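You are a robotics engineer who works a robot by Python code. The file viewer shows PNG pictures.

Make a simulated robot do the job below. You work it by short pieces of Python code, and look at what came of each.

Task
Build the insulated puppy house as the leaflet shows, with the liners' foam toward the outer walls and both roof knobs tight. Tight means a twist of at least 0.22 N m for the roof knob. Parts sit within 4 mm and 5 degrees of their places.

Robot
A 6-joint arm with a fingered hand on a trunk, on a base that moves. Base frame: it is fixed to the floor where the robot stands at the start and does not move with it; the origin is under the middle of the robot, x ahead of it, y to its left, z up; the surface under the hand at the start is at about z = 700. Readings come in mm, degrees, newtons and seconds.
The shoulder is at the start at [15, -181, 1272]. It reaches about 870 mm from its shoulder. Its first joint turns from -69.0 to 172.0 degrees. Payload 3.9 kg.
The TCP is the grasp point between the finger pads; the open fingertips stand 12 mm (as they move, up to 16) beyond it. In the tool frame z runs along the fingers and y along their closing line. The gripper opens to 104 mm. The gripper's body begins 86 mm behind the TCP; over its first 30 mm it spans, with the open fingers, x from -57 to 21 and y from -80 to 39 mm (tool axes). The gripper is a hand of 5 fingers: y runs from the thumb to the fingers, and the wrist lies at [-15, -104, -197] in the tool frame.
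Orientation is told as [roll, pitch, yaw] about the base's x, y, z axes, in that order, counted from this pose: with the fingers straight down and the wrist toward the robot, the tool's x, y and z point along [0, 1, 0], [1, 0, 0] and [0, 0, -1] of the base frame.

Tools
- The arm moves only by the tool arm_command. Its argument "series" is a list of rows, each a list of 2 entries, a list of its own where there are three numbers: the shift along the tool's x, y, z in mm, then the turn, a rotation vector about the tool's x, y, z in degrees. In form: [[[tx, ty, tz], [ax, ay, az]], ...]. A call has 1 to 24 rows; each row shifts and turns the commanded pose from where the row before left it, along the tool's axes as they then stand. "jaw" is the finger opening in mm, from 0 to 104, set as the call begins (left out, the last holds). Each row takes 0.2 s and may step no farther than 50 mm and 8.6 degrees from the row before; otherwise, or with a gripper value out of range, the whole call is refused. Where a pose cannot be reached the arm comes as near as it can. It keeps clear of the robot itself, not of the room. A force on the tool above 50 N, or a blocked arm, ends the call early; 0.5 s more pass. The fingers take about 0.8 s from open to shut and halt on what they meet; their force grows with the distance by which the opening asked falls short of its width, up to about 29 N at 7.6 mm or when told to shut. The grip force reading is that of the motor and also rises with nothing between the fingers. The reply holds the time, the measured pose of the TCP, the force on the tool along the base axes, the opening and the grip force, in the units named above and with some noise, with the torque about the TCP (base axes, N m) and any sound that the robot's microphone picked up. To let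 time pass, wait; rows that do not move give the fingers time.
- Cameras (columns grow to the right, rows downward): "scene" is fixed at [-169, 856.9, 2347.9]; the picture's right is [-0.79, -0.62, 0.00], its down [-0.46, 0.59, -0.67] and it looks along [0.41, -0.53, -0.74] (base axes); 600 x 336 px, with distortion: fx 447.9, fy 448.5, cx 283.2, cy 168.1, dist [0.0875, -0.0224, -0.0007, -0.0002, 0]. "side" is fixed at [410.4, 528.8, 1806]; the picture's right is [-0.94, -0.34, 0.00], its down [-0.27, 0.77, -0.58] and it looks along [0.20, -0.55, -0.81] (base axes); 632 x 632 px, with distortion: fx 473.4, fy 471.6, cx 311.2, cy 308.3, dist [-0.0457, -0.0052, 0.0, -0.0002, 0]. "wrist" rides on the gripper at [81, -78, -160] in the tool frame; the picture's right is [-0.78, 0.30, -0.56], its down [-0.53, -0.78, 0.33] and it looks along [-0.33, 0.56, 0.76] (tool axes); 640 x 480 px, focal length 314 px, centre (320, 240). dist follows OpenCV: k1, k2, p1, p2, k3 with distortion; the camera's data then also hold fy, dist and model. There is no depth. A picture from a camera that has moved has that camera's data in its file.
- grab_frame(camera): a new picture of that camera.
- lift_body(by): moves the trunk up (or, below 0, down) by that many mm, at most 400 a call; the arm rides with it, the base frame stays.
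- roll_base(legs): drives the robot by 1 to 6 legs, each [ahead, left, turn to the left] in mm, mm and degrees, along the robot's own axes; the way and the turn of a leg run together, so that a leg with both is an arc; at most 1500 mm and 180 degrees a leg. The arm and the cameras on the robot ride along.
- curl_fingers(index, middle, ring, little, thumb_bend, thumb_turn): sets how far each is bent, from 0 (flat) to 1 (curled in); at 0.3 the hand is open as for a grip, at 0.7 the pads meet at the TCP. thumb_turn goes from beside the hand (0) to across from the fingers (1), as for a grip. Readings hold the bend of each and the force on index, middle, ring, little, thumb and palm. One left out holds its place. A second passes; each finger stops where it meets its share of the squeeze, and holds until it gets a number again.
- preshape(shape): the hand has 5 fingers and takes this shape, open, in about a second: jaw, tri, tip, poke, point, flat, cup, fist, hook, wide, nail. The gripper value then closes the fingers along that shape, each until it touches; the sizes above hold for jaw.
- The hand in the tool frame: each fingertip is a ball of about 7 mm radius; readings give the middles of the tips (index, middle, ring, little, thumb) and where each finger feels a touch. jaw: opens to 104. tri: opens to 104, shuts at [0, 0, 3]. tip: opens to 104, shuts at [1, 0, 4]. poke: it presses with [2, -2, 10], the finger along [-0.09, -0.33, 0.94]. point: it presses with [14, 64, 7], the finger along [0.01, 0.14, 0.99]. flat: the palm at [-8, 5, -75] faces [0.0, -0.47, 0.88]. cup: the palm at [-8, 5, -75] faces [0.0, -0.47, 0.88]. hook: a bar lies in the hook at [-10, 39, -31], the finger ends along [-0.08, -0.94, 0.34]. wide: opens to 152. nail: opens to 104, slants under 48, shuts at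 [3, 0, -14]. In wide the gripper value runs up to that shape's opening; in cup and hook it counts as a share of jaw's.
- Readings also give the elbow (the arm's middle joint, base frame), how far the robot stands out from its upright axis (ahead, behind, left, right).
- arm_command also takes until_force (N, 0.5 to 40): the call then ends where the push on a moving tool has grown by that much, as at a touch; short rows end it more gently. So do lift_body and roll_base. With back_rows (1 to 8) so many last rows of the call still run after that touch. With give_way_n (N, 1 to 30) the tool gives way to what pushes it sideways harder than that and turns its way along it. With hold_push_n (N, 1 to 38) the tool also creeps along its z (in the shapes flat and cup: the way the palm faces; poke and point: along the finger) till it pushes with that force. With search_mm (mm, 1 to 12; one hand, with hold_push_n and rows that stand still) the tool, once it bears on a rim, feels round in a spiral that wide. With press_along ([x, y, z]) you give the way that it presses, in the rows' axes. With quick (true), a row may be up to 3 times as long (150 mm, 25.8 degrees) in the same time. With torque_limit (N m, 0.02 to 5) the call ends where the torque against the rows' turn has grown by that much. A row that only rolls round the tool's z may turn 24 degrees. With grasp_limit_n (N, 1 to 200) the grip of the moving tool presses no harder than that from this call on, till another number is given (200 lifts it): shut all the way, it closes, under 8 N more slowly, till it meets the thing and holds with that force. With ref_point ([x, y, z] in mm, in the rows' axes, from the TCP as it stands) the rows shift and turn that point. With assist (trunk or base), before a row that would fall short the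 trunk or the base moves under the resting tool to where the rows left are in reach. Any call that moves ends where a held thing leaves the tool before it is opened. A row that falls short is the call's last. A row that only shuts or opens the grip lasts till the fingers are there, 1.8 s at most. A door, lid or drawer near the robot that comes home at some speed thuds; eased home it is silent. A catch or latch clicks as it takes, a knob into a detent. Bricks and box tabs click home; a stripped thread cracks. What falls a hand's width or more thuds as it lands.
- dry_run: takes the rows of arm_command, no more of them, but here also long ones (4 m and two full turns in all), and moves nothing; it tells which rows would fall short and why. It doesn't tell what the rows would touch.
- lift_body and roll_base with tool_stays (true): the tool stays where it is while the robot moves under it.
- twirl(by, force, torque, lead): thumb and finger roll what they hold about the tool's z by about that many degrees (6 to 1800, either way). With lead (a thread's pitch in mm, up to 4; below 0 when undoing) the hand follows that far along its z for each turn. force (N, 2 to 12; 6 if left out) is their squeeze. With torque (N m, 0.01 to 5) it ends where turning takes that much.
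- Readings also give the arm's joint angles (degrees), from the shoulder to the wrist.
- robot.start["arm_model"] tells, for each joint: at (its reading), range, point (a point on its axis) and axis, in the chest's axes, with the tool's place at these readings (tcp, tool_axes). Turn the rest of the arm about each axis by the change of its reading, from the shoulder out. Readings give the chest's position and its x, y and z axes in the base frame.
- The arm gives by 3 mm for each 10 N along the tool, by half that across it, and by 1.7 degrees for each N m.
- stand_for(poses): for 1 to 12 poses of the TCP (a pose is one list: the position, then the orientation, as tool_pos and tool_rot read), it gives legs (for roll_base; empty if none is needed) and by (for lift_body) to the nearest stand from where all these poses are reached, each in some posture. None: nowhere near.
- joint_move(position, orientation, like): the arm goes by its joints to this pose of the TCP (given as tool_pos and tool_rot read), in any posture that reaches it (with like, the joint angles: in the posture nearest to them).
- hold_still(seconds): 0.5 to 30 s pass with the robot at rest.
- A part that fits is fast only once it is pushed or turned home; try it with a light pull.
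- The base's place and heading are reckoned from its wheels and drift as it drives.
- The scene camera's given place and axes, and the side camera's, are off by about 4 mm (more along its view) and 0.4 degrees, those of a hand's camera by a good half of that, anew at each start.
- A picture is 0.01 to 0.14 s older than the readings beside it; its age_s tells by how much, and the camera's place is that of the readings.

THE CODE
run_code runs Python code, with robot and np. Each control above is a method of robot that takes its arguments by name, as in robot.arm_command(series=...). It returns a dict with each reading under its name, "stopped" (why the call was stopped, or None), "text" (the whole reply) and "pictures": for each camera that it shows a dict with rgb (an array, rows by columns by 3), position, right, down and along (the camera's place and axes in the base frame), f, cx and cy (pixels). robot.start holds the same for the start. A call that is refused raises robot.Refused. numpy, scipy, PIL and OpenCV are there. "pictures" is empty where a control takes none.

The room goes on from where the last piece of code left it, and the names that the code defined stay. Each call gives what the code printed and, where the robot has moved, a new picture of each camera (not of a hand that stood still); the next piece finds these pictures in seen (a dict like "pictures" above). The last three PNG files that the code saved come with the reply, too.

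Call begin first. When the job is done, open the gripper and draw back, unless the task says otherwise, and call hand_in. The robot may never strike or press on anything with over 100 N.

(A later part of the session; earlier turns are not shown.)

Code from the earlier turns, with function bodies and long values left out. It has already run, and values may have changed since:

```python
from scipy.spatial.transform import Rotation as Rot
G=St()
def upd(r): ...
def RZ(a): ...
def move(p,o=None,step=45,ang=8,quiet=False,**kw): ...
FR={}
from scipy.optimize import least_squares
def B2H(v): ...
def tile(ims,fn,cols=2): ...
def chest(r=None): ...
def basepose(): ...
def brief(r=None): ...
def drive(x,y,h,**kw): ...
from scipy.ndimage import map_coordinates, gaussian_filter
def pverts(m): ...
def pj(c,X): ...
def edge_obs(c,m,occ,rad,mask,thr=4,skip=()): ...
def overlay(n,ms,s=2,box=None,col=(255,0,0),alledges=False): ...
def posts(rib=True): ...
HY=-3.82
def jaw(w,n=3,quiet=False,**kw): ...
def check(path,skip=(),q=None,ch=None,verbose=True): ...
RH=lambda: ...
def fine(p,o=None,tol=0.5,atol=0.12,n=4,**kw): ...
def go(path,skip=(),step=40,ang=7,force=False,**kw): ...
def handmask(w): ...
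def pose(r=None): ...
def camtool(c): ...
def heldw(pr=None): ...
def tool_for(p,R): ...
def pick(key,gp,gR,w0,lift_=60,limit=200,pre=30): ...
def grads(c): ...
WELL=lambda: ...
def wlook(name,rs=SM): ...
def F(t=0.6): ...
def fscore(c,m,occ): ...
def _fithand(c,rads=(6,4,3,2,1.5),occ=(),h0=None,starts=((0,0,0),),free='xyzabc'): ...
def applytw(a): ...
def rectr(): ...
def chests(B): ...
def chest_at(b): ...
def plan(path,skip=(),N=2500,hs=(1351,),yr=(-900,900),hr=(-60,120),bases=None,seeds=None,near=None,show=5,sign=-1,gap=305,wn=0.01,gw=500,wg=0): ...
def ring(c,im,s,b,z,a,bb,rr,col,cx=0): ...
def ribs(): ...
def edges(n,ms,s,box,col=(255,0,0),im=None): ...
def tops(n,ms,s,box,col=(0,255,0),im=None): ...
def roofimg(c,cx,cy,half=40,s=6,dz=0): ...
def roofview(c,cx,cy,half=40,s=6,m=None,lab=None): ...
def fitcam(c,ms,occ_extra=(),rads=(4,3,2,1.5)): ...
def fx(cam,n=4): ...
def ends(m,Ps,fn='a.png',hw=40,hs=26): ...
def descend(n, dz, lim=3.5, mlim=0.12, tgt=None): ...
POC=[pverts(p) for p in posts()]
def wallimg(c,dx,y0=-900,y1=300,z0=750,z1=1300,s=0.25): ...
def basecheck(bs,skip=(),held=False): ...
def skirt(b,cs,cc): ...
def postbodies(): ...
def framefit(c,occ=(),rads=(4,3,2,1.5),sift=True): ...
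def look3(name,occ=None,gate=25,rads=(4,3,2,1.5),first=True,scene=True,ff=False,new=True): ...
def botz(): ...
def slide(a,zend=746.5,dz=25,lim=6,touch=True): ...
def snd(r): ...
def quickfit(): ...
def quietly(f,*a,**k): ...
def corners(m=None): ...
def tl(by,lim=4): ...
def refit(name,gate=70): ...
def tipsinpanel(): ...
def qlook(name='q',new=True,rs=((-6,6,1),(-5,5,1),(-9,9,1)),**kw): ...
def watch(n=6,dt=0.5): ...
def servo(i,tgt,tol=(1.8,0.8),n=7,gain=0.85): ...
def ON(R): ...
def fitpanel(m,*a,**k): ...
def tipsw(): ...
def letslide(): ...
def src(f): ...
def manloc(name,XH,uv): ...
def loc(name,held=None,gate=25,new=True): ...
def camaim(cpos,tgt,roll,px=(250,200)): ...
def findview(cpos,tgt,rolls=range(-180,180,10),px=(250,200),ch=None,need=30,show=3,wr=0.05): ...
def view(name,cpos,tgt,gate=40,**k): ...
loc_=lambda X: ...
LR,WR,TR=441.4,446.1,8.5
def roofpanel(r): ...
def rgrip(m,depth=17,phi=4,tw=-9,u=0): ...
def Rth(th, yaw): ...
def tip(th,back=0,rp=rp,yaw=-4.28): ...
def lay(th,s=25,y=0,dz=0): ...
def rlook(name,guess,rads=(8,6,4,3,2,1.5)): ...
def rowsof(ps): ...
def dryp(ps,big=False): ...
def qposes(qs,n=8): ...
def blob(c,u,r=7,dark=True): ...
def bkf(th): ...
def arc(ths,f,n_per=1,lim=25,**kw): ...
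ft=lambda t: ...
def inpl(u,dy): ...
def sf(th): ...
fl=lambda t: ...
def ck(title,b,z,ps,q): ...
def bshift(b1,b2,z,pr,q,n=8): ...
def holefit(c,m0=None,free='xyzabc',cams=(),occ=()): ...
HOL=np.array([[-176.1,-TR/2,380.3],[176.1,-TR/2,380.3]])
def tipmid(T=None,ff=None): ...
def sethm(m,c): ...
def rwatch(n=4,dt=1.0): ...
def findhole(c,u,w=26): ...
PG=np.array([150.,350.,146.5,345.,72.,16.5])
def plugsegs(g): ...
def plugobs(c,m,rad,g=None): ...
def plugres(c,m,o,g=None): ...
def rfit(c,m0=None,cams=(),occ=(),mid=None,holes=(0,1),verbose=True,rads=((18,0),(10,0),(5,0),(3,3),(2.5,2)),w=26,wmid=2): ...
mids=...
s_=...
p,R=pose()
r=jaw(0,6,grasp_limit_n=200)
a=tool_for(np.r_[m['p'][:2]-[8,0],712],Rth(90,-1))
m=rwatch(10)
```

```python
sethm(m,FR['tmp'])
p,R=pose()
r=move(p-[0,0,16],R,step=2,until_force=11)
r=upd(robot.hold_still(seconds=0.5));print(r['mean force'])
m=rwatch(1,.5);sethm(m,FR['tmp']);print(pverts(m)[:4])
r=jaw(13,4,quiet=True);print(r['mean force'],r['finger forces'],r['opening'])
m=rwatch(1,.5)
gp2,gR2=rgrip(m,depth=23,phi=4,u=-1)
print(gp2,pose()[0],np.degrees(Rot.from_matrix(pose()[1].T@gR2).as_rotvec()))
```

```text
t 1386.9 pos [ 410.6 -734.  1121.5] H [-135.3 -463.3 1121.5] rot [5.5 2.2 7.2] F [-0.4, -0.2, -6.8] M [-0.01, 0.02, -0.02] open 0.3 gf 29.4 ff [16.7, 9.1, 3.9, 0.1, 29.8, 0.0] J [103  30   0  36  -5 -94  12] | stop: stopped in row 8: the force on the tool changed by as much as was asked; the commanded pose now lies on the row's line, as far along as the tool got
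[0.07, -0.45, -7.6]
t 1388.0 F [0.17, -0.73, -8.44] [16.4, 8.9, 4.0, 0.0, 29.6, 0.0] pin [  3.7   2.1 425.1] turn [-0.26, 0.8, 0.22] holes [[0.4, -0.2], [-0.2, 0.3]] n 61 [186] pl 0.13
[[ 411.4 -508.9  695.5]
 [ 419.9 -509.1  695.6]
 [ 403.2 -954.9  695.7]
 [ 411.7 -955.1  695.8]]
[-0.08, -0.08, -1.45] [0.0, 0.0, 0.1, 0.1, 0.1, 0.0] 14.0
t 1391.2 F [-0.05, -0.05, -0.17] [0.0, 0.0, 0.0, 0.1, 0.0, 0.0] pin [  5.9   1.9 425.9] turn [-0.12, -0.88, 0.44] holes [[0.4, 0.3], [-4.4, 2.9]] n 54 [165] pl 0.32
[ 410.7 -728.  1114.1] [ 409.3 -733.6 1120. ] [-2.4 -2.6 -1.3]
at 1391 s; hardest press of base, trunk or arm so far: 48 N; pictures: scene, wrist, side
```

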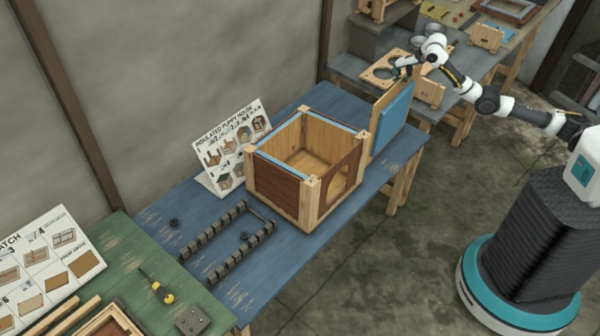

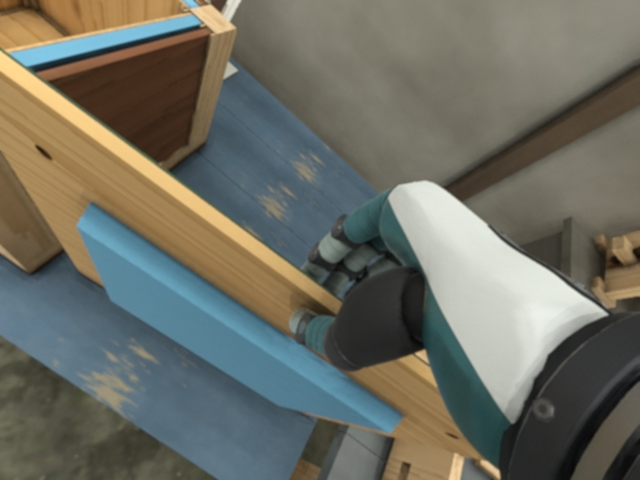

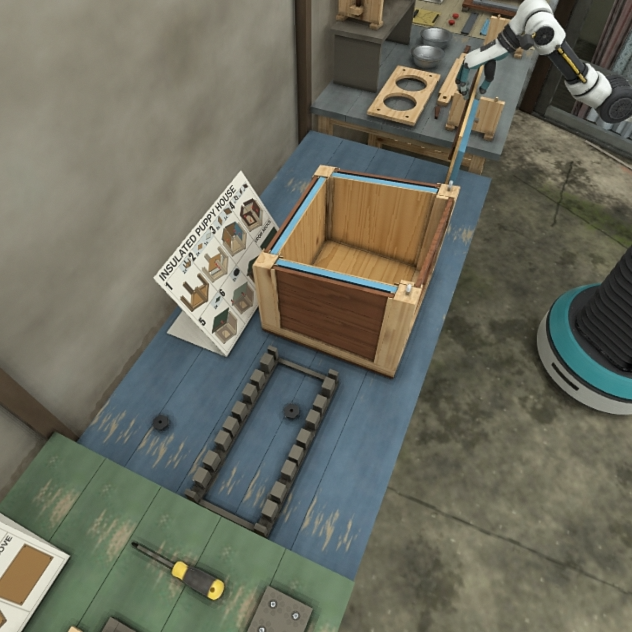

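```python
p,R=pose()
tgt=p+[0.5,4.5,-5.0]
r=move(tgt,gR2,step=1.5,ang=0.6,until_force=4)
fine(tgt,gR2,n=1,tol=1,atol=.5)
r=jaw(0,6,grasp_limit_n=200)
m=rwatch(1,.5);sethm(m,FR['tmp'])
a=tool_for(np.r_[m['p'][:2]-[10,0],718],Rth(90,-1.5))
move(a[0],a[1],step=4,ang=0.5)
m=rwatch(3);sethm(m,FR['tmp']);print(pverts(m)[:4],Rot.from_matrix(Rth(90,0).T@m['R']).as_rotvec()*57.3)
```

```text
t 1393.2 pos [ 410.2 -727.3 1114.2] H [-136.2 -456.6 1114.2] rot [ 2.9 -0.3  8.4] F [0.8, -0.6, 0.1] M [-0.01, 0.01, 0.02] open 14.0 gf 0.1 ff [0.0, 0.0, 0.0, 0.0, 0.3, 0.0] J [ 99  30   0  42  -5 -94  11] | stop: None
fine err [ 0.2  1.1 -1. ] [-0.21, 0.33, -0.0] F [0.3, 0.2, -1.1]
t 1395.4 pos [ 410.  -730.2 1116.2] H [-136.2 -459.5 1116.2] rot [ 3.1 -0.9  8.5] F [-0.7, 0.0, 1.2] M [0.03, -0.01, 0.11] open 1.0 gf 28.5 ff [14.5, 8.1, 4.9, 0.1, 27.4, 0.0] J [ 98  30   0  43  -4 -94  11] | stop: None
t 1396.0 F [-0.29, -0.48, 0.08] [14.5, 7.9, 5.6, 0.0, 27.7, 0.1] pin [  0.7  -0.1 419.4] turn [-3.2, 1.97, -0.86] holes [[0.8, -0.1], [0.0, -0.3]] n 70 [190] pl 0.13
t 1397.5 pos [ 404.4 -731.3 1138.4] H [-141.6 -461.  1138.4] rot [3.4 0.1 7.5] F [0.0, 0.4, -11.7] M [0.01, -0.03, -0.02] open 0.0 gf 28.8 ff [16.9, 5.8, 2.3, 0.1, 25.1, 0.0] J [103  29   0  39  -7 -95  11] | stop: None
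t 1398.5 F [0.04, -0.05, -11.84] [17.3, 5.9, 3.1, 0.1, 26.5, 0.1] pin [  2.1   0.7 420.9] turn [1.07, 0.36, -3.01] holes [[0.6, -0.3], [0.4, -0.1]] n 72 [202] pl 0.13
t 1399.5 F [0.14, 0.16, -11.6] [16.3, 6.1, 3.8, 0.1, 26.3, 0.0] pin [  2.    0.7 421.1] turn [1.19, -0.09, -3.02] holes [[0.5, -0.3], [0.4, -0.1]] n 72 [199] pl 0.13
t 1400.5 F [0.24, 0.2, -11.67] [16.2, 5.8, 5.0, 0.0, 27.1, 0.0] pin [  1.9   0.8 421.1] turn [1.08, 0.42, -3.14] holes [[0.5, -0.3], [0.3, -0.1]] n 72 [200] pl 0.13
[[ 423.4 -504.7  719. ]
 [ 431.8 -505.4  719.1]
 [ 386.9 -949.3  715.5]
 [ 395.3 -950.   715.7]] [ 0.7  0.4 -4.7]
at 1401 s; hardest press of base, trunk or arm so far: 48 N; pictures: scene, wrist, side
```

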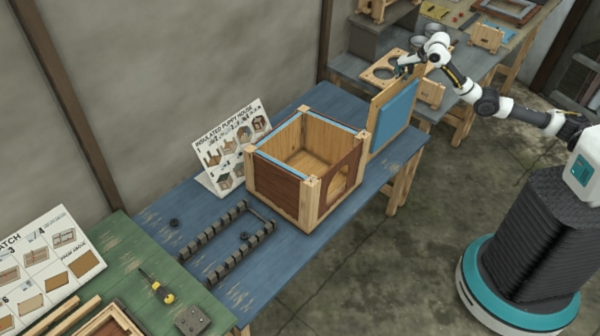

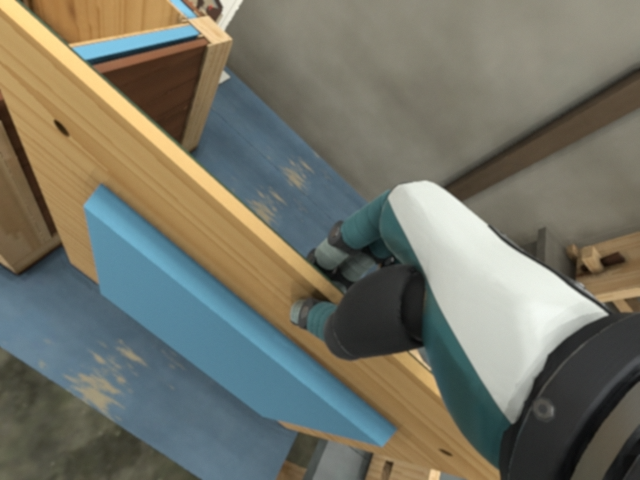

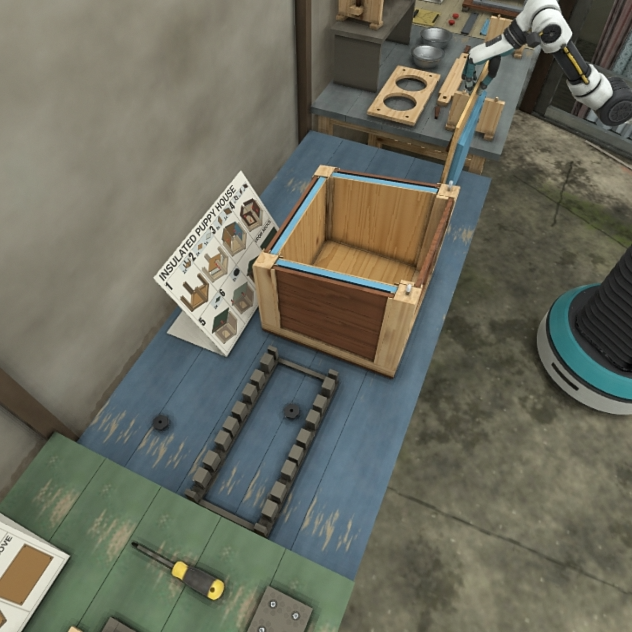

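```python
p,R=pose()
move(p+[-14,-4,10],R,step=4,quiet=True)
r=upd(robot.lift_body(by=240));snd(r);brief(r);print(chest()[0])
p,R=pose()
move(np.r_[392,-764,1365],R,step=6,quiet=True)
c=loc('z0',held=heldw(),gate=25)
m=rfit(c);sethm(m,c);print(pverts(m)[:4],basepose())
overlay('z0',[m]+posts(False),1.6).save('a.png')
```

```text
>> out of reach, approached as far as the arm can: row 1
t 1404.6 pos [ 396.5 -733.4 1317.4] H [-149.4 -463.6 1317.4] rot [3.4 0.4 7.5] F [-0.4, 0.3, -12.0] M [-0.01, -0.01, 0.02] open 0.6 gf 28.9 ff [16.5, 5.9, 5.5, 0.0, 28.0, 0.1] J [105  26   0  18 -13 -84  14] | stop: None
[-434.4 -855.7 1283.3]
   >> out of reach, approached as far as the arm can: row 3 (row 3: the arm is stretched; short by 5.0 mm and 0.0 degrees)
reloc n 73 inl 73 med 0.36 shift at cam [-1.   1.4] yaw -0.40
D [-19.0, -100.65, -22.58] base [-432.8 -832.7   49.9]
pnp n 74 med 0.35 dp [0.7 0.1 0. ] dr [-0.01, 0.03, 0.02]
tool corr [-0.7  0.  -1. ] [0.12, 0.12, -0.01]
pin [  1.5   0.5 421.4] turn [0.32, -0.44, 3.31] holes [[0.7, -0.2], [0.4, -0.2]] n 69 [188] pl 0.11
[[ 398.6 -517.4  908.7]
 [ 407.1 -517.6  908.8]
 [ 384.6 -963.3  909.7]
 [ 393.1 -963.5  909.8]] [-432.8 -832.7   49.9]
at 1406 s; hardest press of base, trunk or arm so far: 48 N; pictures: scene, wrist, side, a.png
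```

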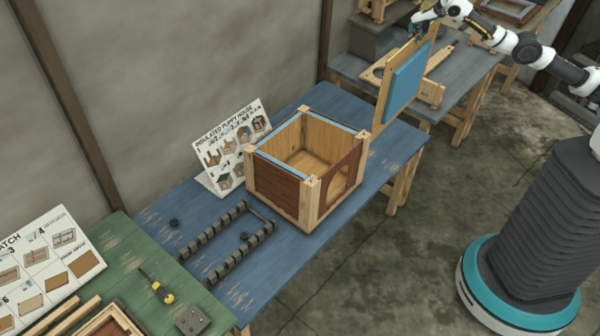

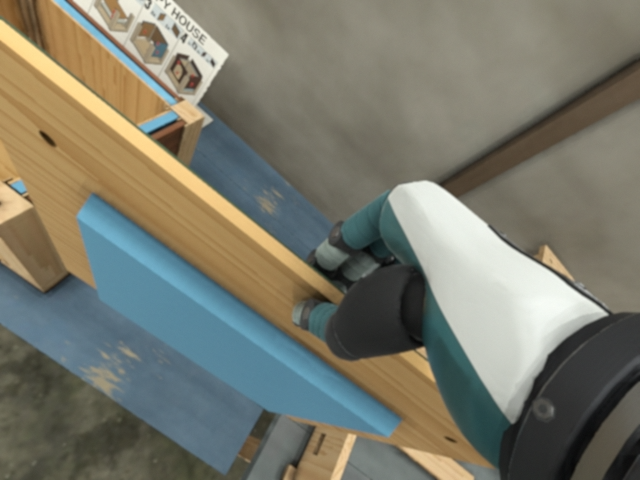

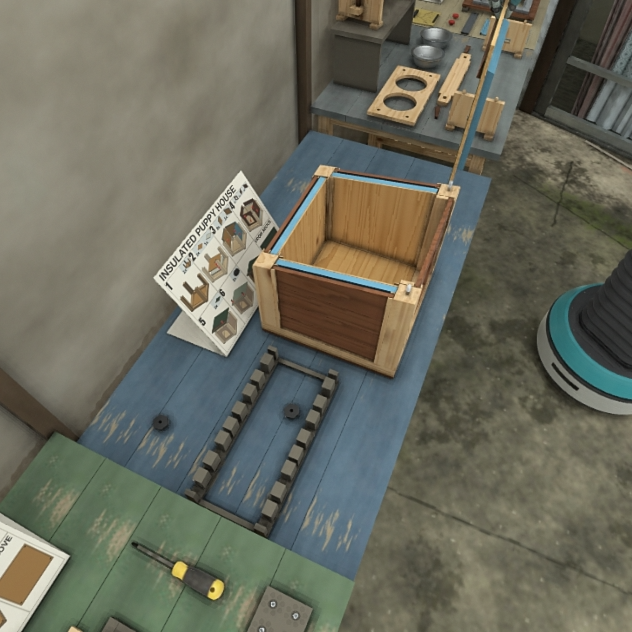

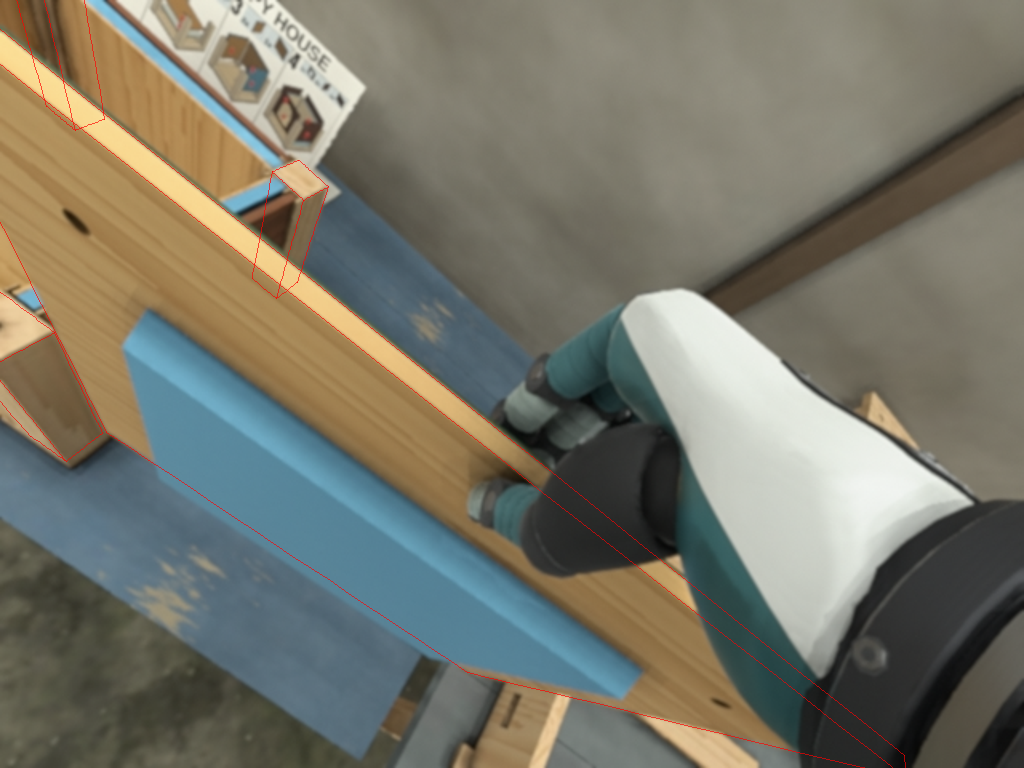

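```python
print([ (k,v) for k,v in G.r.items() if 'stand' in k or 'out' in k])
p,R=pose()
move(p+[-26,-12,0],R,step=5,quiet=True)
r=upd(robot.lift_body(by=66));snd(r);brief(r);print(chest()[0])
p,R=pose()
a=tool_for(np.r_[372,-766,934],Rth(90,-3.5))
if check([a]): move(a[0],a[1],step=5,ang=.6)
b0=basepose();p,R=pose();rel_=p[:2]-b0[:2];print('rel',rel_)
bs=[(-10,b0[1]-12,b0[2]),(22,b0[1]+150,b0[2]),(36,-298-rel_[1],b0[2])]
for b_ in bs: print(b_,B2H(np.r_[np.array(b_[:2])+rel_,0]))
basecheck(bs,(),True)
```

```text
[('stands out', [643.0, 305.0, 284.0, 636.0])]
t 1409.0 pos [ 363.  -753.4 1391.2] H [-181.4 -486.  1391.2] rot [3.9 0.  7.2] F [-0.2, -0.1, -10.7] M [0.03, 0.06, -0.03] open 0.8 gf 29.5 ff [17.2, 5.5, 4.9, 0.0, 28.1, 0.0] J [  92   28    0   46   -6 -100   12] | stop: None
[-438.9 -853.3 1347.4]
    [ 372.4 -767.5 1355.4] q [  85.   31.    0.   52.   -3. -101.   14.] ok True marg 14 det 1.03 clr 391 ('greyit', 2)
t 1411.8 pos [ 370.4 -769.3 1359.3] H [-172.9 -501.3 1359.3] rot [3.7 1.3 5.2] F [0.9, -0.7, -12.5] M [0.0, -0.06, -0.01] open 0.8 gf 28.9 ff [17.3, 5.6, 4.3, 0.0, 27.6, 0.1] J [  87   30    0   49   -4 -100   14] | stop: None
rel [803.1  63.4]
(-10, np.float64(-844.6955845766162), np.float64(49.922795676260534)) [ 249.6 -483.2    0. ]
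(22, np.float64(-682.6955845766162), np.float64(49.922795676260534)) [ 270.  -319.3    0. ]
(36, np.float64(-361.43886280545075), np.float64(49.922795676260534)) [261.1   2.1   0. ]
basecheck (40, array([-432.8, -832.7,   49.9])) body 9
at 1412 s; hardest press of base, trunk or arm so far: 48 N; pictures: scene, wrist, side
```

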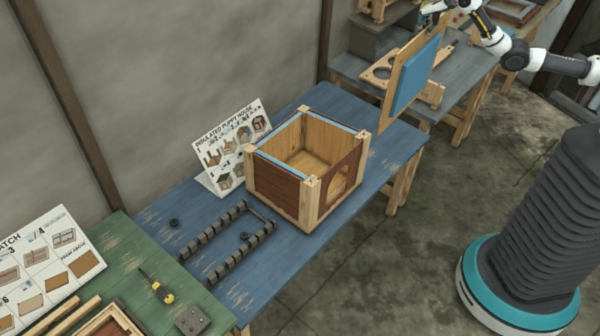

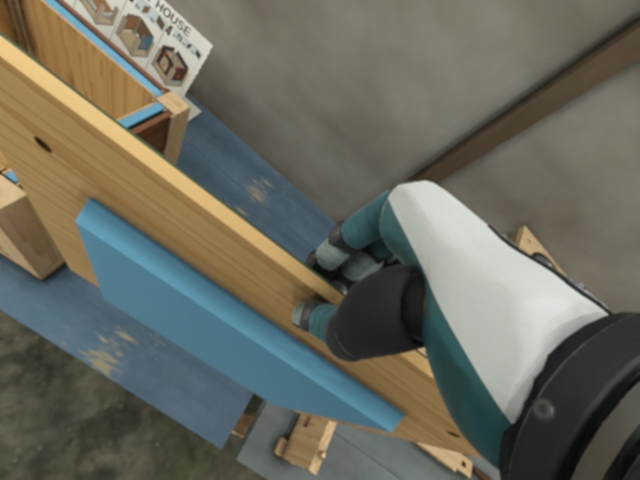

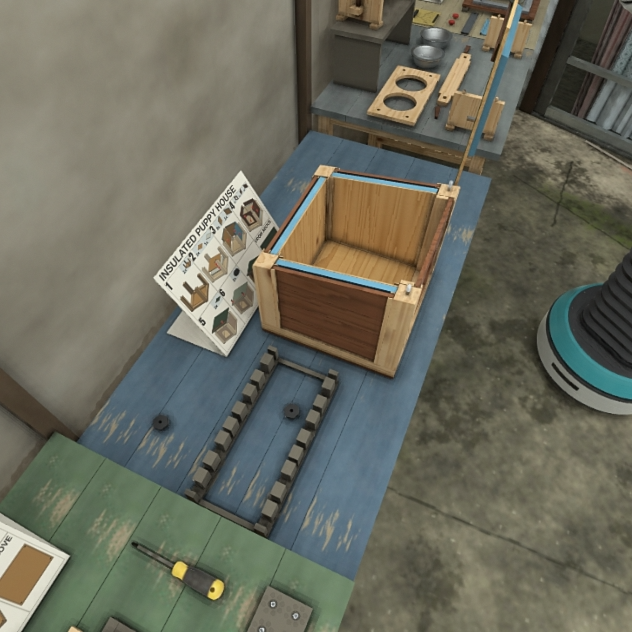

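```python
G.dp=np.zeros(3);G.dR=np.eye(3)
r=drive(-220,b0[1]-6,b0[2],until_force=8)
c=loc('z1',held=heldw(),gate=30);m=rfit(c);sethm(m,c);print(np.array([B2H(v) for v in pverts(m)[:4]]))
if not r['stopped']:
    G.dp=np.zeros(3);G.dR=np.eye(3)
    r=drive(-14,b0[1]-10,basepose()[2],until_force=8)
    c=loc('z2',held=heldw(),gate=30);m=rfit(c);sethm(m,c);print(np.array([B2H(v) for v in pverts(m)[:4]]))
overlay(c,[m]+posts(False),1.6).save('a.png')
```

```text
t 1416.7 pos [ 588.2 -767.6 1358.9] H [  44.2 -484.1 1358.9] rot [3.6 1.1 5.6] F [0.5, 1.0, -11.6] M [0.03, -0.07, -0.02] open 0.8 gf 29.0 ff [16.3, 6.3, 3.0, 0.0, 26.0, 0.0] J [ 88  30   0  46  -5 -98  14] | stop: None
base [-213.  -842.1   50. ]
reloc n 70 inl 67 med 0.36 shift at cam [-3.  -4.2] yaw -0.32
D [-18.62, -101.97, -22.89] base [-216.9 -842.4   49.7]
pnp n 70 med 0.35 dp [-0.4  0.7  0.5] dr [-0.07, -0.02, -0.01]
tool corr [-0.3  0.7  0.6] [0.0, -0.03, 0.04]
pin [  0.6   0.9 421.5] turn [0.86, -0.59, -0.04] holes [[0.5, -0.3], [0.2, -0.1]] n 73 [190] pl 0.13
[[  40.4 -270.3  935. ]
 [  48.9 -270.2  935.1]
 [  44.1 -716.4  940.7]
 [  52.6 -716.3  940.9]]
t 1421.8 pos [ 792.3 -769.2 1357.1] H [ 247.9 -471.2 1357.1] rot [3.7 1.2 5.3] F [0.2, 0.0, -12.0] M [-0.01, -0.02, 0.01] open 0.9 gf 29.1 ff [16.2, 6.2, 2.5, 0.0, 25.4, 0.0] J [ 88  30   0  46  -5 -98  14] | stop: None
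base [  -8.9 -837.4   49.9]
reloc: too few
tool corr [-1.1  0.7 -0.6] [-0.16, 0.1, 0.16]
pin [  0.7   0.8 421.6] turn [0.29, 0.66, -0.0] holes [[0.6, -0.1], [0.2, -0.1]] n 61 [192] pl 0.15
[[ 246.9 -248.1  935.9]
 [ 255.4 -248.   936.1]
 [ 251.5 -694.1  937. ]
 [ 260.  -694.   937.1]]
at 1422 s; hardest press of base, trunk or arm so far: 48 N; pictures: scene, wrist, side, a.png
```

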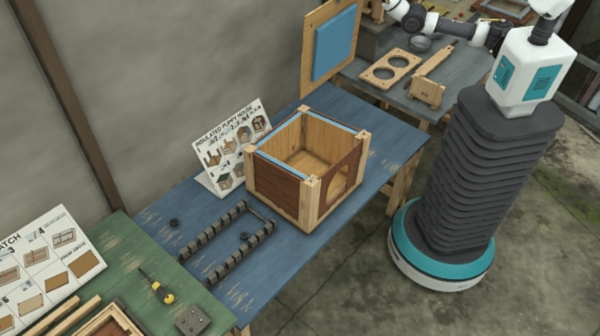

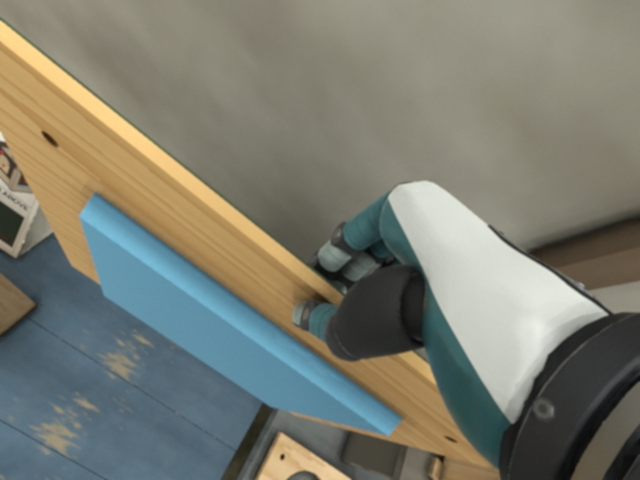

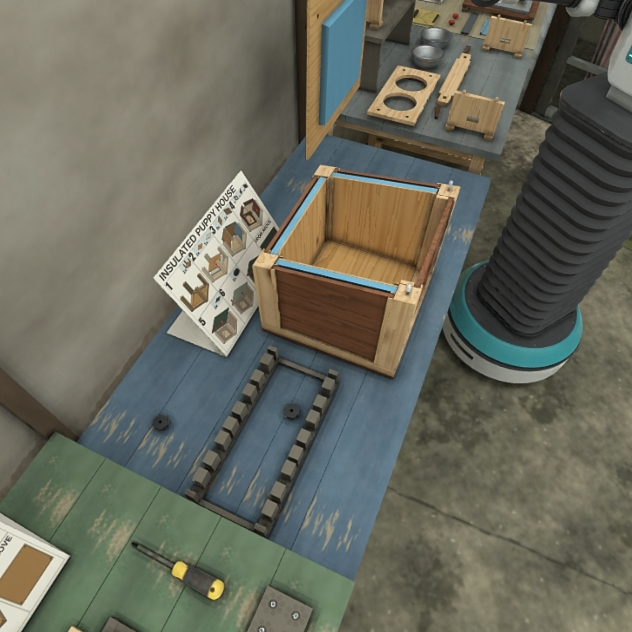

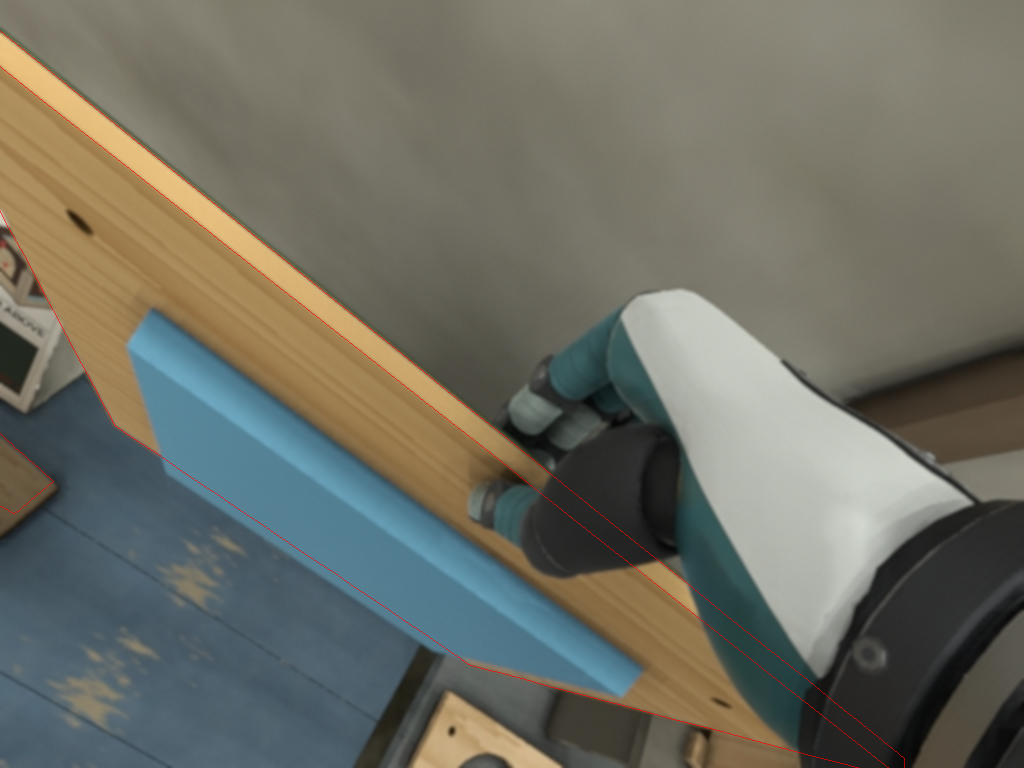

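```python
G.dp=np.zeros(3);G.dR=np.eye(3)
hd=basepose()[2]
r=drive(18,-660,hd,until_force=8)
c=loc('z3',held=heldw(),gate=30);m=rfit(c);sethm(m,c);V=np.array([B2H(v) for v in pverts(m)[:4]]);print(V)
if not r['stopped'] and 240<V[:,0].min() and V[:,0].max()<310:
    b0=basepose();d=RH()@[258-V[:,0].mean(),-V[:,1].mean(),0];G.dp=np.zeros(3);G.dR=np.eye(3)
    r=drive(b0[0]+d[0],b0[1]+d[1],b0[2],until_force=8)
    c=loc('z4',held=heldw(),gate=30);m=rfit(c);sethm(m,c);print(np.array([B2H(v) for v in pverts(m)[:4]]))
tile([overlay(c,[m]+posts(False),1.4),overlay(fx('side',1),[m],1.1)],'a.png',2)
```

```text
t 1426.5 pos [ 818.6 -583.3 1358. ] H [ 260.9 -283.9 1358. ] rot [3.7 1.1 5.3] F [0.6, 0.8, -11.9] M [-0.04, -0.06, -0.01] open 0.9 gf 28.9 ff [16.5, 6.5, 2.0, 0.1, 25.1, 0.0] J [ 88  30   0  46  -5 -98  14] | stop: None
base [  10.8 -651.8   50.2]
reloc n 10 inl 10 med 0.55 shift at cam [ 6.  -6.8] yaw 0.17
D [-13.94, -111.04, -22.72] base [  17.1 -660.9   50.4]
pnp n 10 med 0.45 dp [ 2.7 -0.5 -1.2] dr [0.09, 0.25, -0.11]
tool corr [ 1.3 -1.4 -2.4] [0.02, 0.3, 0.07]
pin [  0.8   0.6 421.8] turn [-0.49, -0.42, 0.47] holes [[0.7, -0.1], [0.0, 0.2]] n 64 [191] pl 0.14
[[ 262.1  -70.3  932.6]
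 [ 270.6  -70.1  932.7]
 [ 271.1 -516.3  935.8]
 [ 279.6 -516.1  935.9]]
t 1433.4 pos [ 835.7 -294.8 1357.7] H [ 257.5    5.1 1357.7] rot [3.6 1.2 5.9] F [-0.9, -0.2, -11.8] M [0.0, -0.03, -0.03] open 1.3 gf 29.1 ff [16.1, 6.3, 2.3, 0.0, 25.0, 0.0] J [ 88  30   0  46  -5 -98  14] | stop: None
base [  32.2 -371.1   50.5]
reloc n 7 inl 3 med 11.58 shift at cam [ 1.4 -7.2] yaw -0.53
pnp n 3 med 0.17 dp [-0.1 -2.8  2.4] dr [-0.31, -0.16, -0.48]
tool corr [-2.7 -4.   1.9] [-0.31, -0.06, -0.36]
pin [  1.3   1.1 421.7] turn [0.98, 0.56, 1.8] holes [[0.5, -0.1]] n 52 [182] pl 0.17
[[ 251.3  223.6  937.3]
 [ 259.8  224.1  937.5]
 [ 274.1 -221.9  939.5]
 [ 282.6 -221.4  939.7]]
at 1434 s; hardest press of base, trunk or arm so far: 48 N; pictures: scene, wrist, side, a.png
```

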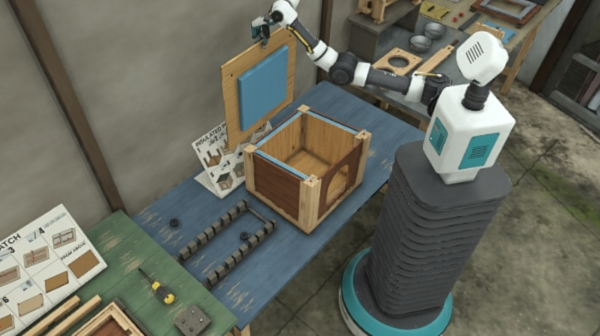

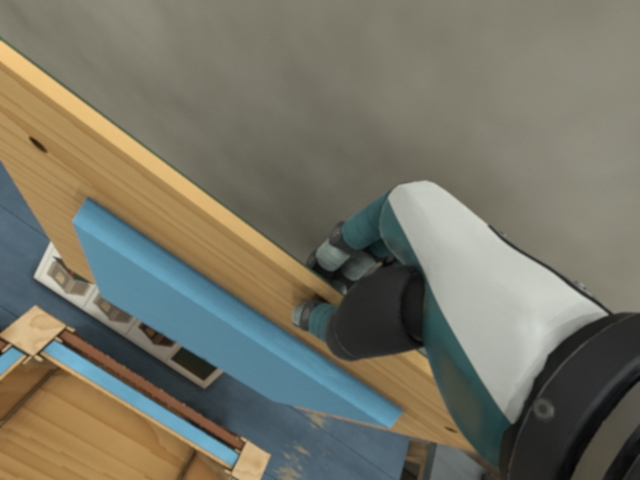

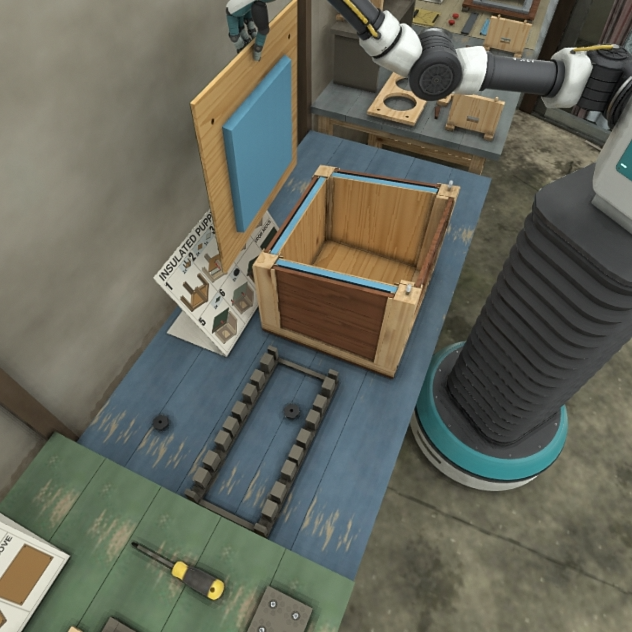

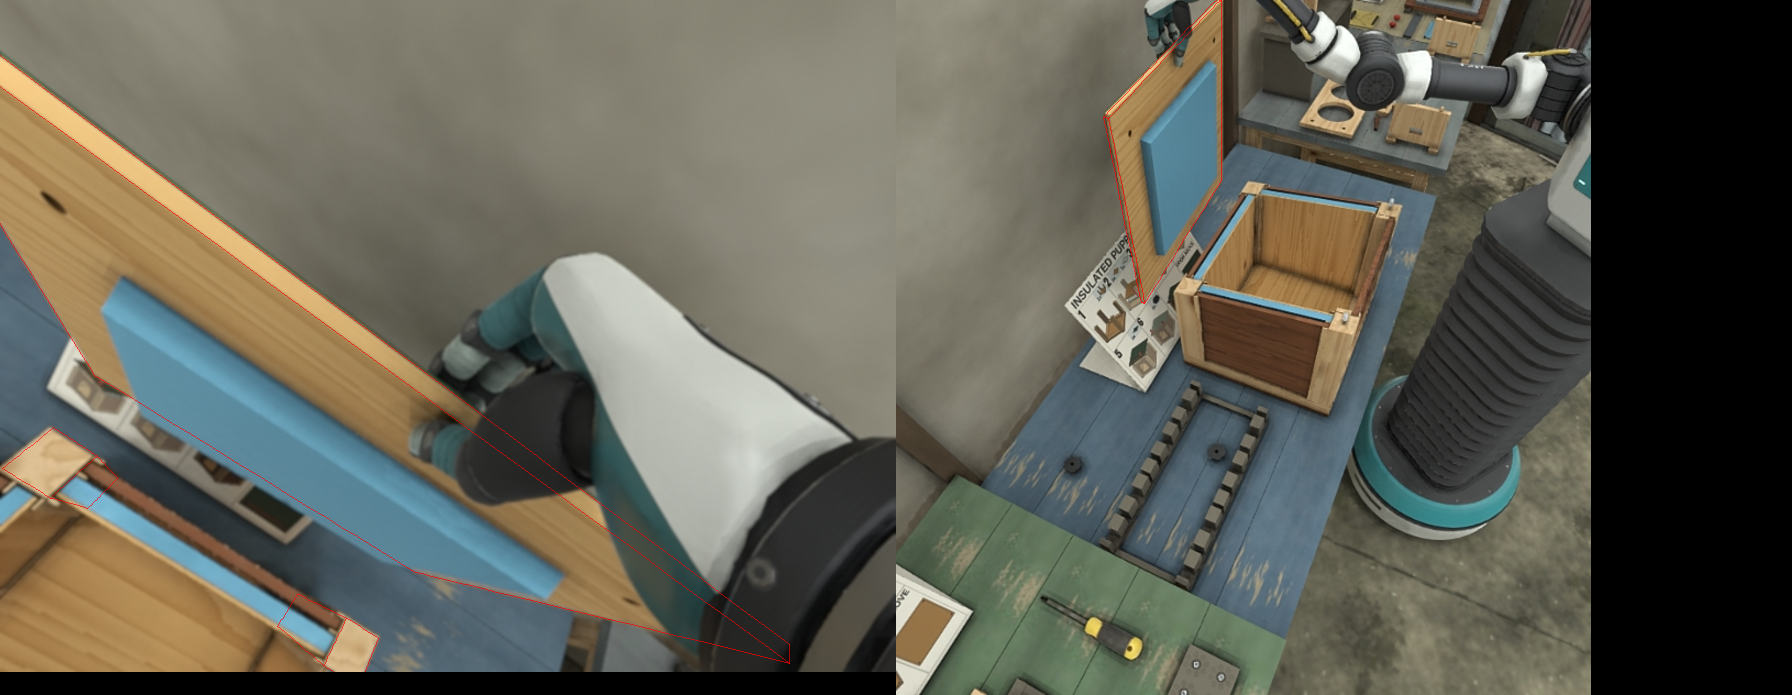

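```python
G.nosift=True
def rstate(m):
    Rl=RZ(-HY)@m['R'];p=B2H(m['p']);ez=Rl[:,2];ey=Rl[:,1];ex=Rl[:,0]
    th=np.degrees(np.arctan2(ez[2],-ez[0]));out=[]
    for sy in(1,-1):
        d=np.array([189.5,sy*176,977.7])-p;out.append((d@ez,-(d@ey)-TR/2))
    fr=p+ez*LR;hs=[p+Rl@h for h in HOL]
    print('th %.1f yback %.1f yfront %.1f  s L/R %.1f %.1f gap L/R %.1f %.1f holes'%(th,p[1],fr[1],out[0][0],out[1][0],out[0][1],out[1][1]),hs[0],hs[1])
    return th,p[1],fr[1],out,hs
def absorb():
    G.D=G.D+np.r_[G.dp[:2],0];G.dp=np.r_[0,0,G.dp[2]]
def rlk(name='q',fixed=True,ab=True,rads=(6,4,3,2,1.5)):
    r=upd(robot.hold_still(seconds=0.5))
    c=loc(name,held=heldw());m=rfit(c,verbose=False);sethm(m,c)
    h=dict(m);h['d']=h['d']+[6,6,3,3]
    plug={'p':m['p']+m['R']@[0,-13,66],'R':m['R'],'d':np.array([306,22,292,292.])}
    quietly(framefit,c,[pverts(h),pverts(plug)],rads=rads)
    G.c3=[c,fx('side',2),fx('scene',2)]
    m=rfit(c,cams=G.c3[1:] if fixed else (),occ=POC);sethm(m,c);G.m=m
    print('  corr',G.dp,'F',(RZ(G.D[2]-HY)@np.array(r['mean force'])).round(1),r['finger forces']);st=rstate(m)
    if ab: absorb()
    return m,st
m,st=rlk('z5')
a=lay(90,48);a=(a[0]+RH()@[14,0,0],a[1])
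go([a],step=5,ang=.6,until_force=5)
m,st=rlk('z6')
tile([overlay('z6',[m]+posts(False),1.4),overlay(G.c3[1],[m],1.1)],'a.png',2)
```

```text
pin [ -1.2   2.2 419.8] turn [0.29, 0.61, 0.11] holes [[0.7, -0.1]] n 53 [179, 435, 440] pl 0.44
  corr [-1.9 -3.5 -0.6] F [ -0.1   0.1 -11.5] [16.2, 6.4, 2.3, 0.0, 25.0, 0.0]
th 88.6 yback -3.8 yfront 0.6  s L/R 43.7 40.2 gap L/R 61.5 76.9 holes [ 242.7  175.7 1319.2] [ 258.  -176.1 1323.1]
    [ 788.  -295.3 1349.5] q [  78.   29.    0.   66.   -4. -111.   20.] ok True marg 4 det 1.10 clr 199 ('wall', 17)
t 1438.0 pos [ 787.1 -297.1 1347.9] H [ 209.2   -0.7 1347.9] rot [3.8 2.6 2.6] F [-0.3, 0.5, -12.3] M [-0.02, -0.04, 0.04] open 0.8 gf 28.9 ff [15.9, 6.3, 2.1, 0.0, 24.3, 0.1] J [  78   30    0   65   -2 -110   20] | stop: None
pin [  1.9   1.4 421.4] turn [0.0, -0.01, -0.07] holes [[0.4, -0.3], [-7.6, 4.8]] n 61 [178, 364, 394] pl 0.46
  corr [-1.6 -2.   0.5] F [ -0.1  -0.1 -11.4] [16.1, 6.3, 1.9, 0.0, 24.3, 0.1]
th 90.5 yback -0.9 yfront -0.6  s L/R 50.0 49.8 gap L/R 5.6 12.7 holes [ 198.   175.3 1311.3] [ 205.2 -176.8 1311.5]
at 1439 s; hardest press of base, trunk or arm so far: 48 N; pictures: scene, wrist, side, a.png
```

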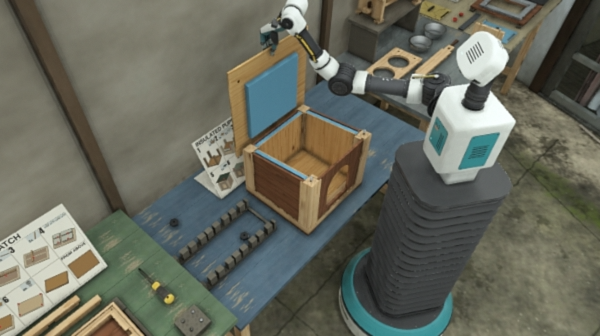

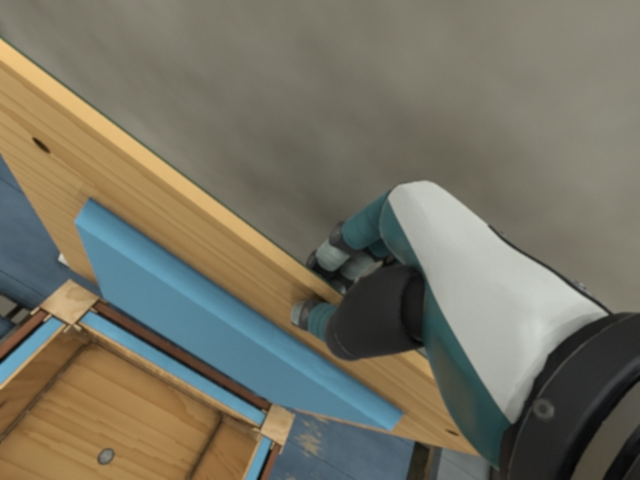

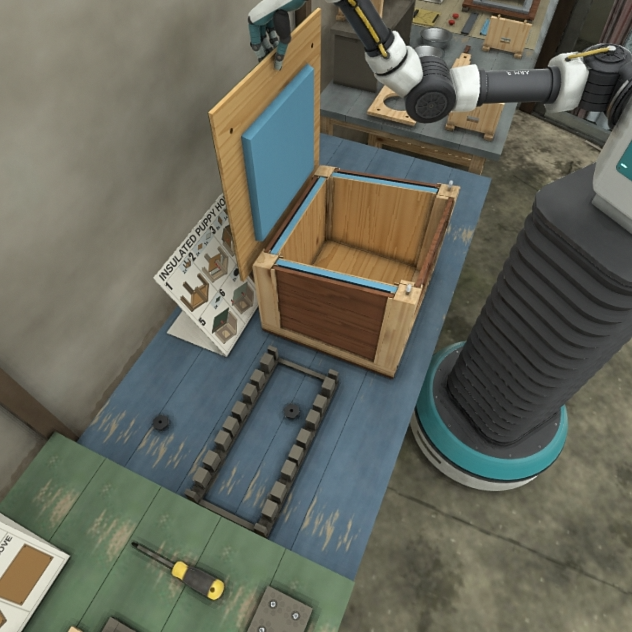

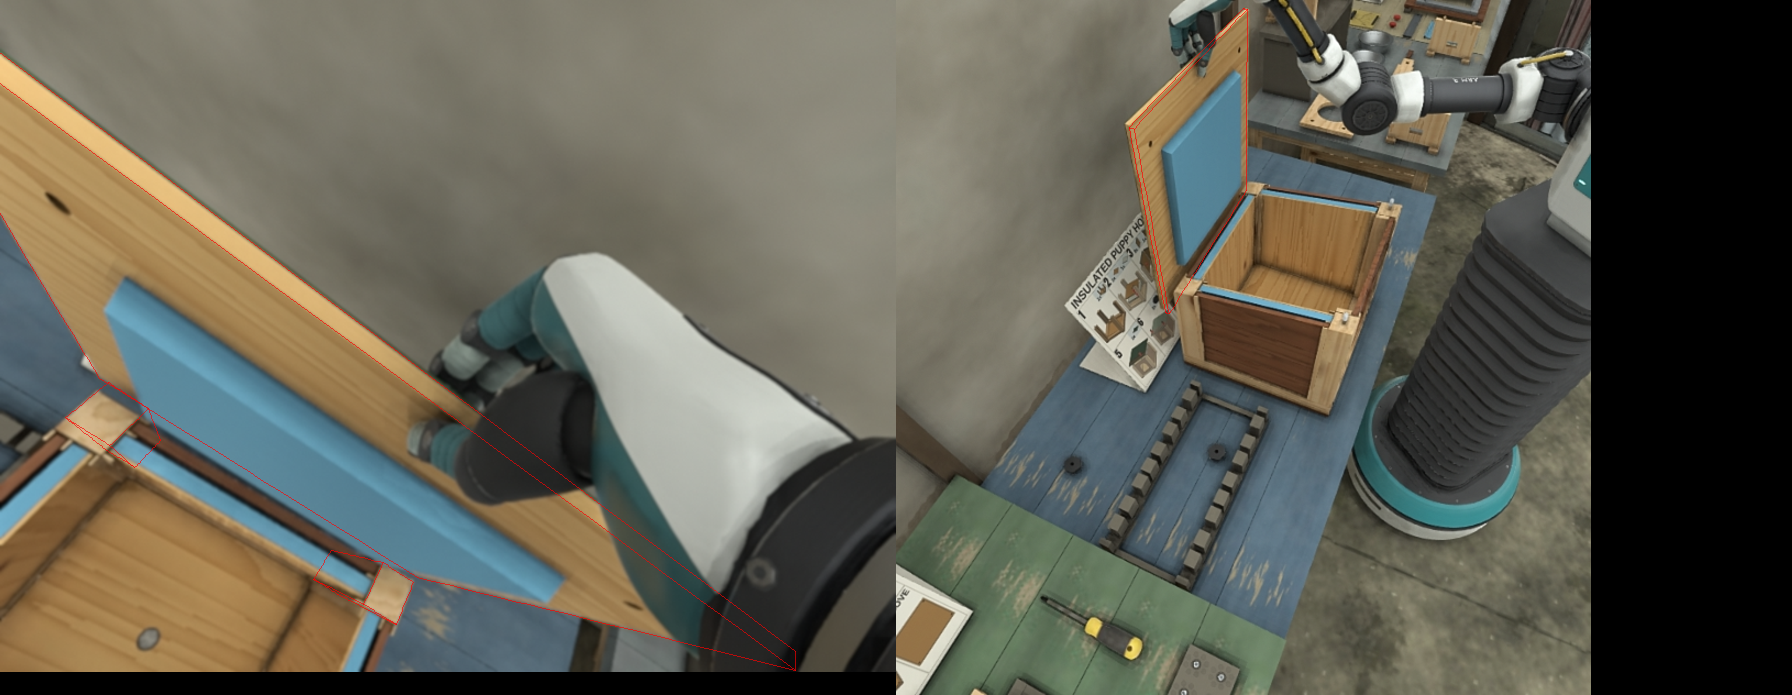

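```python
def sf(th): return np.interp(th,[8,14,30,45,70,90],[24.2,18,16,22,38,48])
fl=lambda t: lay(t,sf(t))
b0=basepose();qn=np.array(G.r['joint angles'])
S1,S2,S3=(-15,-400,51),(-140,-470,58),(-275,-590,70)
bshift(b0,S1,1348,pose(),qn)
ck('S1',S1,1348,[fl(90),fl(82),fl(76)],G.qend)
bshift(S1,S2,1348,fl(76),G.qend)
ck('S2',S2,1348,[fl(76),fl(65),fl(55),fl(50)],G.qend)
bshift(S2,S3,1348,fl(50),G.qend)
ck('S3',S3,1348,[fl(50),fl(40),fl(30),fl(18),fl(8),(fl(8)[0]-RH()@[60,0,0],fl(8)[1])],G.qend)
def stay(b):
    b0=basepose();d=RZ(-b0[2])@np.array([b[0]-b0[0],b[1]-b0[1],0]);dh=b[2]-b0[2]
    d2=RZ(-dh/2)@d
    p=pose()[0];r=upd(robot.roll_base(legs=[[float(d2[0]),float(d2[1]),float(dh)]],tool_stays=True));snd(r);brief(r);print('base',basepose(),'tool moved',pose()[0]-p);return r
r=stay(S1)
m,st=rlk('z7')
```

```text
shift [  28.7 -376.6   50.5] -> (-15, -400, 51) ok True det 0.97 marg 4 clr 201 [ 88.  28.   0.  44.  -6. -98.  18.]
S1 (-15, -400, 51) 1348
    [ 773.  -297.3 1351.1] q [  85.   28.    0.   51.   -6. -102.   20.] ok True marg 13 det 1.08 clr 225 ('stud-1', 2)
    [ 720.6 -293.6 1352.2] q [  71.   27.    0.   79.   -6. -111.   22.] ok True marg 4 det 1.12 clr 154 ('stud-1', 2)
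    [ 681.  -290.8 1348.2] q [  63.   25.    0.   94.  -10. -114.   23.] ok True marg 1 det 0.96 clr 115 ('stud-1', 2)
  shift (-15, -400, 51) -> (-140, -470, 58) ok True det 0.96 marg 1 clr 115 [ 78.  29.   0.  54. -13. -89.  24.]
S2 (-140, -470, 58) 1348
    [ 681.  -290.8 1348.2] q [ 78.  29.   0.  54. -13. -89.  24.] ok True marg 26 det 1.15 clr 196 ('stud-1', 2)
    [ 609.5 -285.7 1330.5] q [ 58.  28.   0.  87. -16. -96.  28.] ok True marg 19 det 1.11 clr 109 ('stud-1', 2)
    [ 547.1 -281.2 1302.9] q [ 44.  22.   0. 105. -28. -94.  29.] ok True marg 19 det 0.89 clr 83 ('post0', 2)
    [ 517.6 -279.1 1284.8] q [ 37.  17.   0. 111. -36. -90.  29.] ok True marg 25 det 0.80 clr 93 ('post0', 2)
  shift (-140, -470, 58) -> (-275, -590, 70) ok True det 0.80 marg 25 clr 93 [ 49.  33.   0.  74. -31. -73.  44.]
S3 (-275, -590, 70) 1348
    [ 517.6 -279.1 1284.8] q [ 49.  33.   0.  74. -31. -73.  44.] ok True marg 42 det 1.11 clr 181 ('post0', 2)
    [ 464.3 -275.3 1240. ] q [ 34.  29.   0.  85. -44. -70.  53.] ok True marg 43 det 1.07 clr 182 ('post0', 2)
    [ 420.  -272.1 1185.3] q [ 23.  23.   0.  86. -63. -65.  68.] ok True marg 46 det 1.07 clr 153 ('doorF', 18)
    [ 385.9 -269.7 1107.9] q [ 15.  19.   0.  75. -90. -62.  93.] ok True marg 42 det 1.16 clr 88 ('doorF', 18)
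    [ 375.8 -269.  1038.6] q [  16.   17.    0.   54. -111.  -69.  116.] ok True marg 40 det 1.42 clr 49 ('doorF', 17)
    [ 316.  -264.7 1038.6] q [  12.   11.    0.   63. -113.  -72.  111.] ok True marg 34 det 1.54 clr 73 ('doorF', 17)
t 1441.2 pos [ 786.3 -298.5 1350.9] H [ 208.4   -2.2 1350.9] rot [4.4 2.8 4.6] F [-0.7, -0.7, -11.4] M [0.02, -0.03, -0.01] open 0.8 gf 28.7 ff [16.3, 6.3, 2.0, 0.0, 24.8, 0.1] J [ 89  27   0  41  -8 -96  18] | stop: None
base [ -11.5 -401.4   51.3] tool moved [0.9 0.3 1.8]
pin [  2.2   1.1 422.7] turn [0.03, 0.09, -0.09] holes [[0.3, -0.6]] n 52 [185, 408, 420] pl 0.35
  corr [ 1.1 -0.1 -0.3] F [ -0.3  -0.4 -11.7] [16.3, 6.5, 2.0, 0.0, 24.8, 0.0]
th 89.5 yback -1.7 yfront 1.0  s L/R 51.5 49.3 gap L/R 16.5 19.9 holes [ 203.4  176.7 1310. ] [ 206.7 -175.5 1312.2]
at 1442 s; hardest press of base, trunk or arm so far: 48 N; pictures: scene, wrist, side
```

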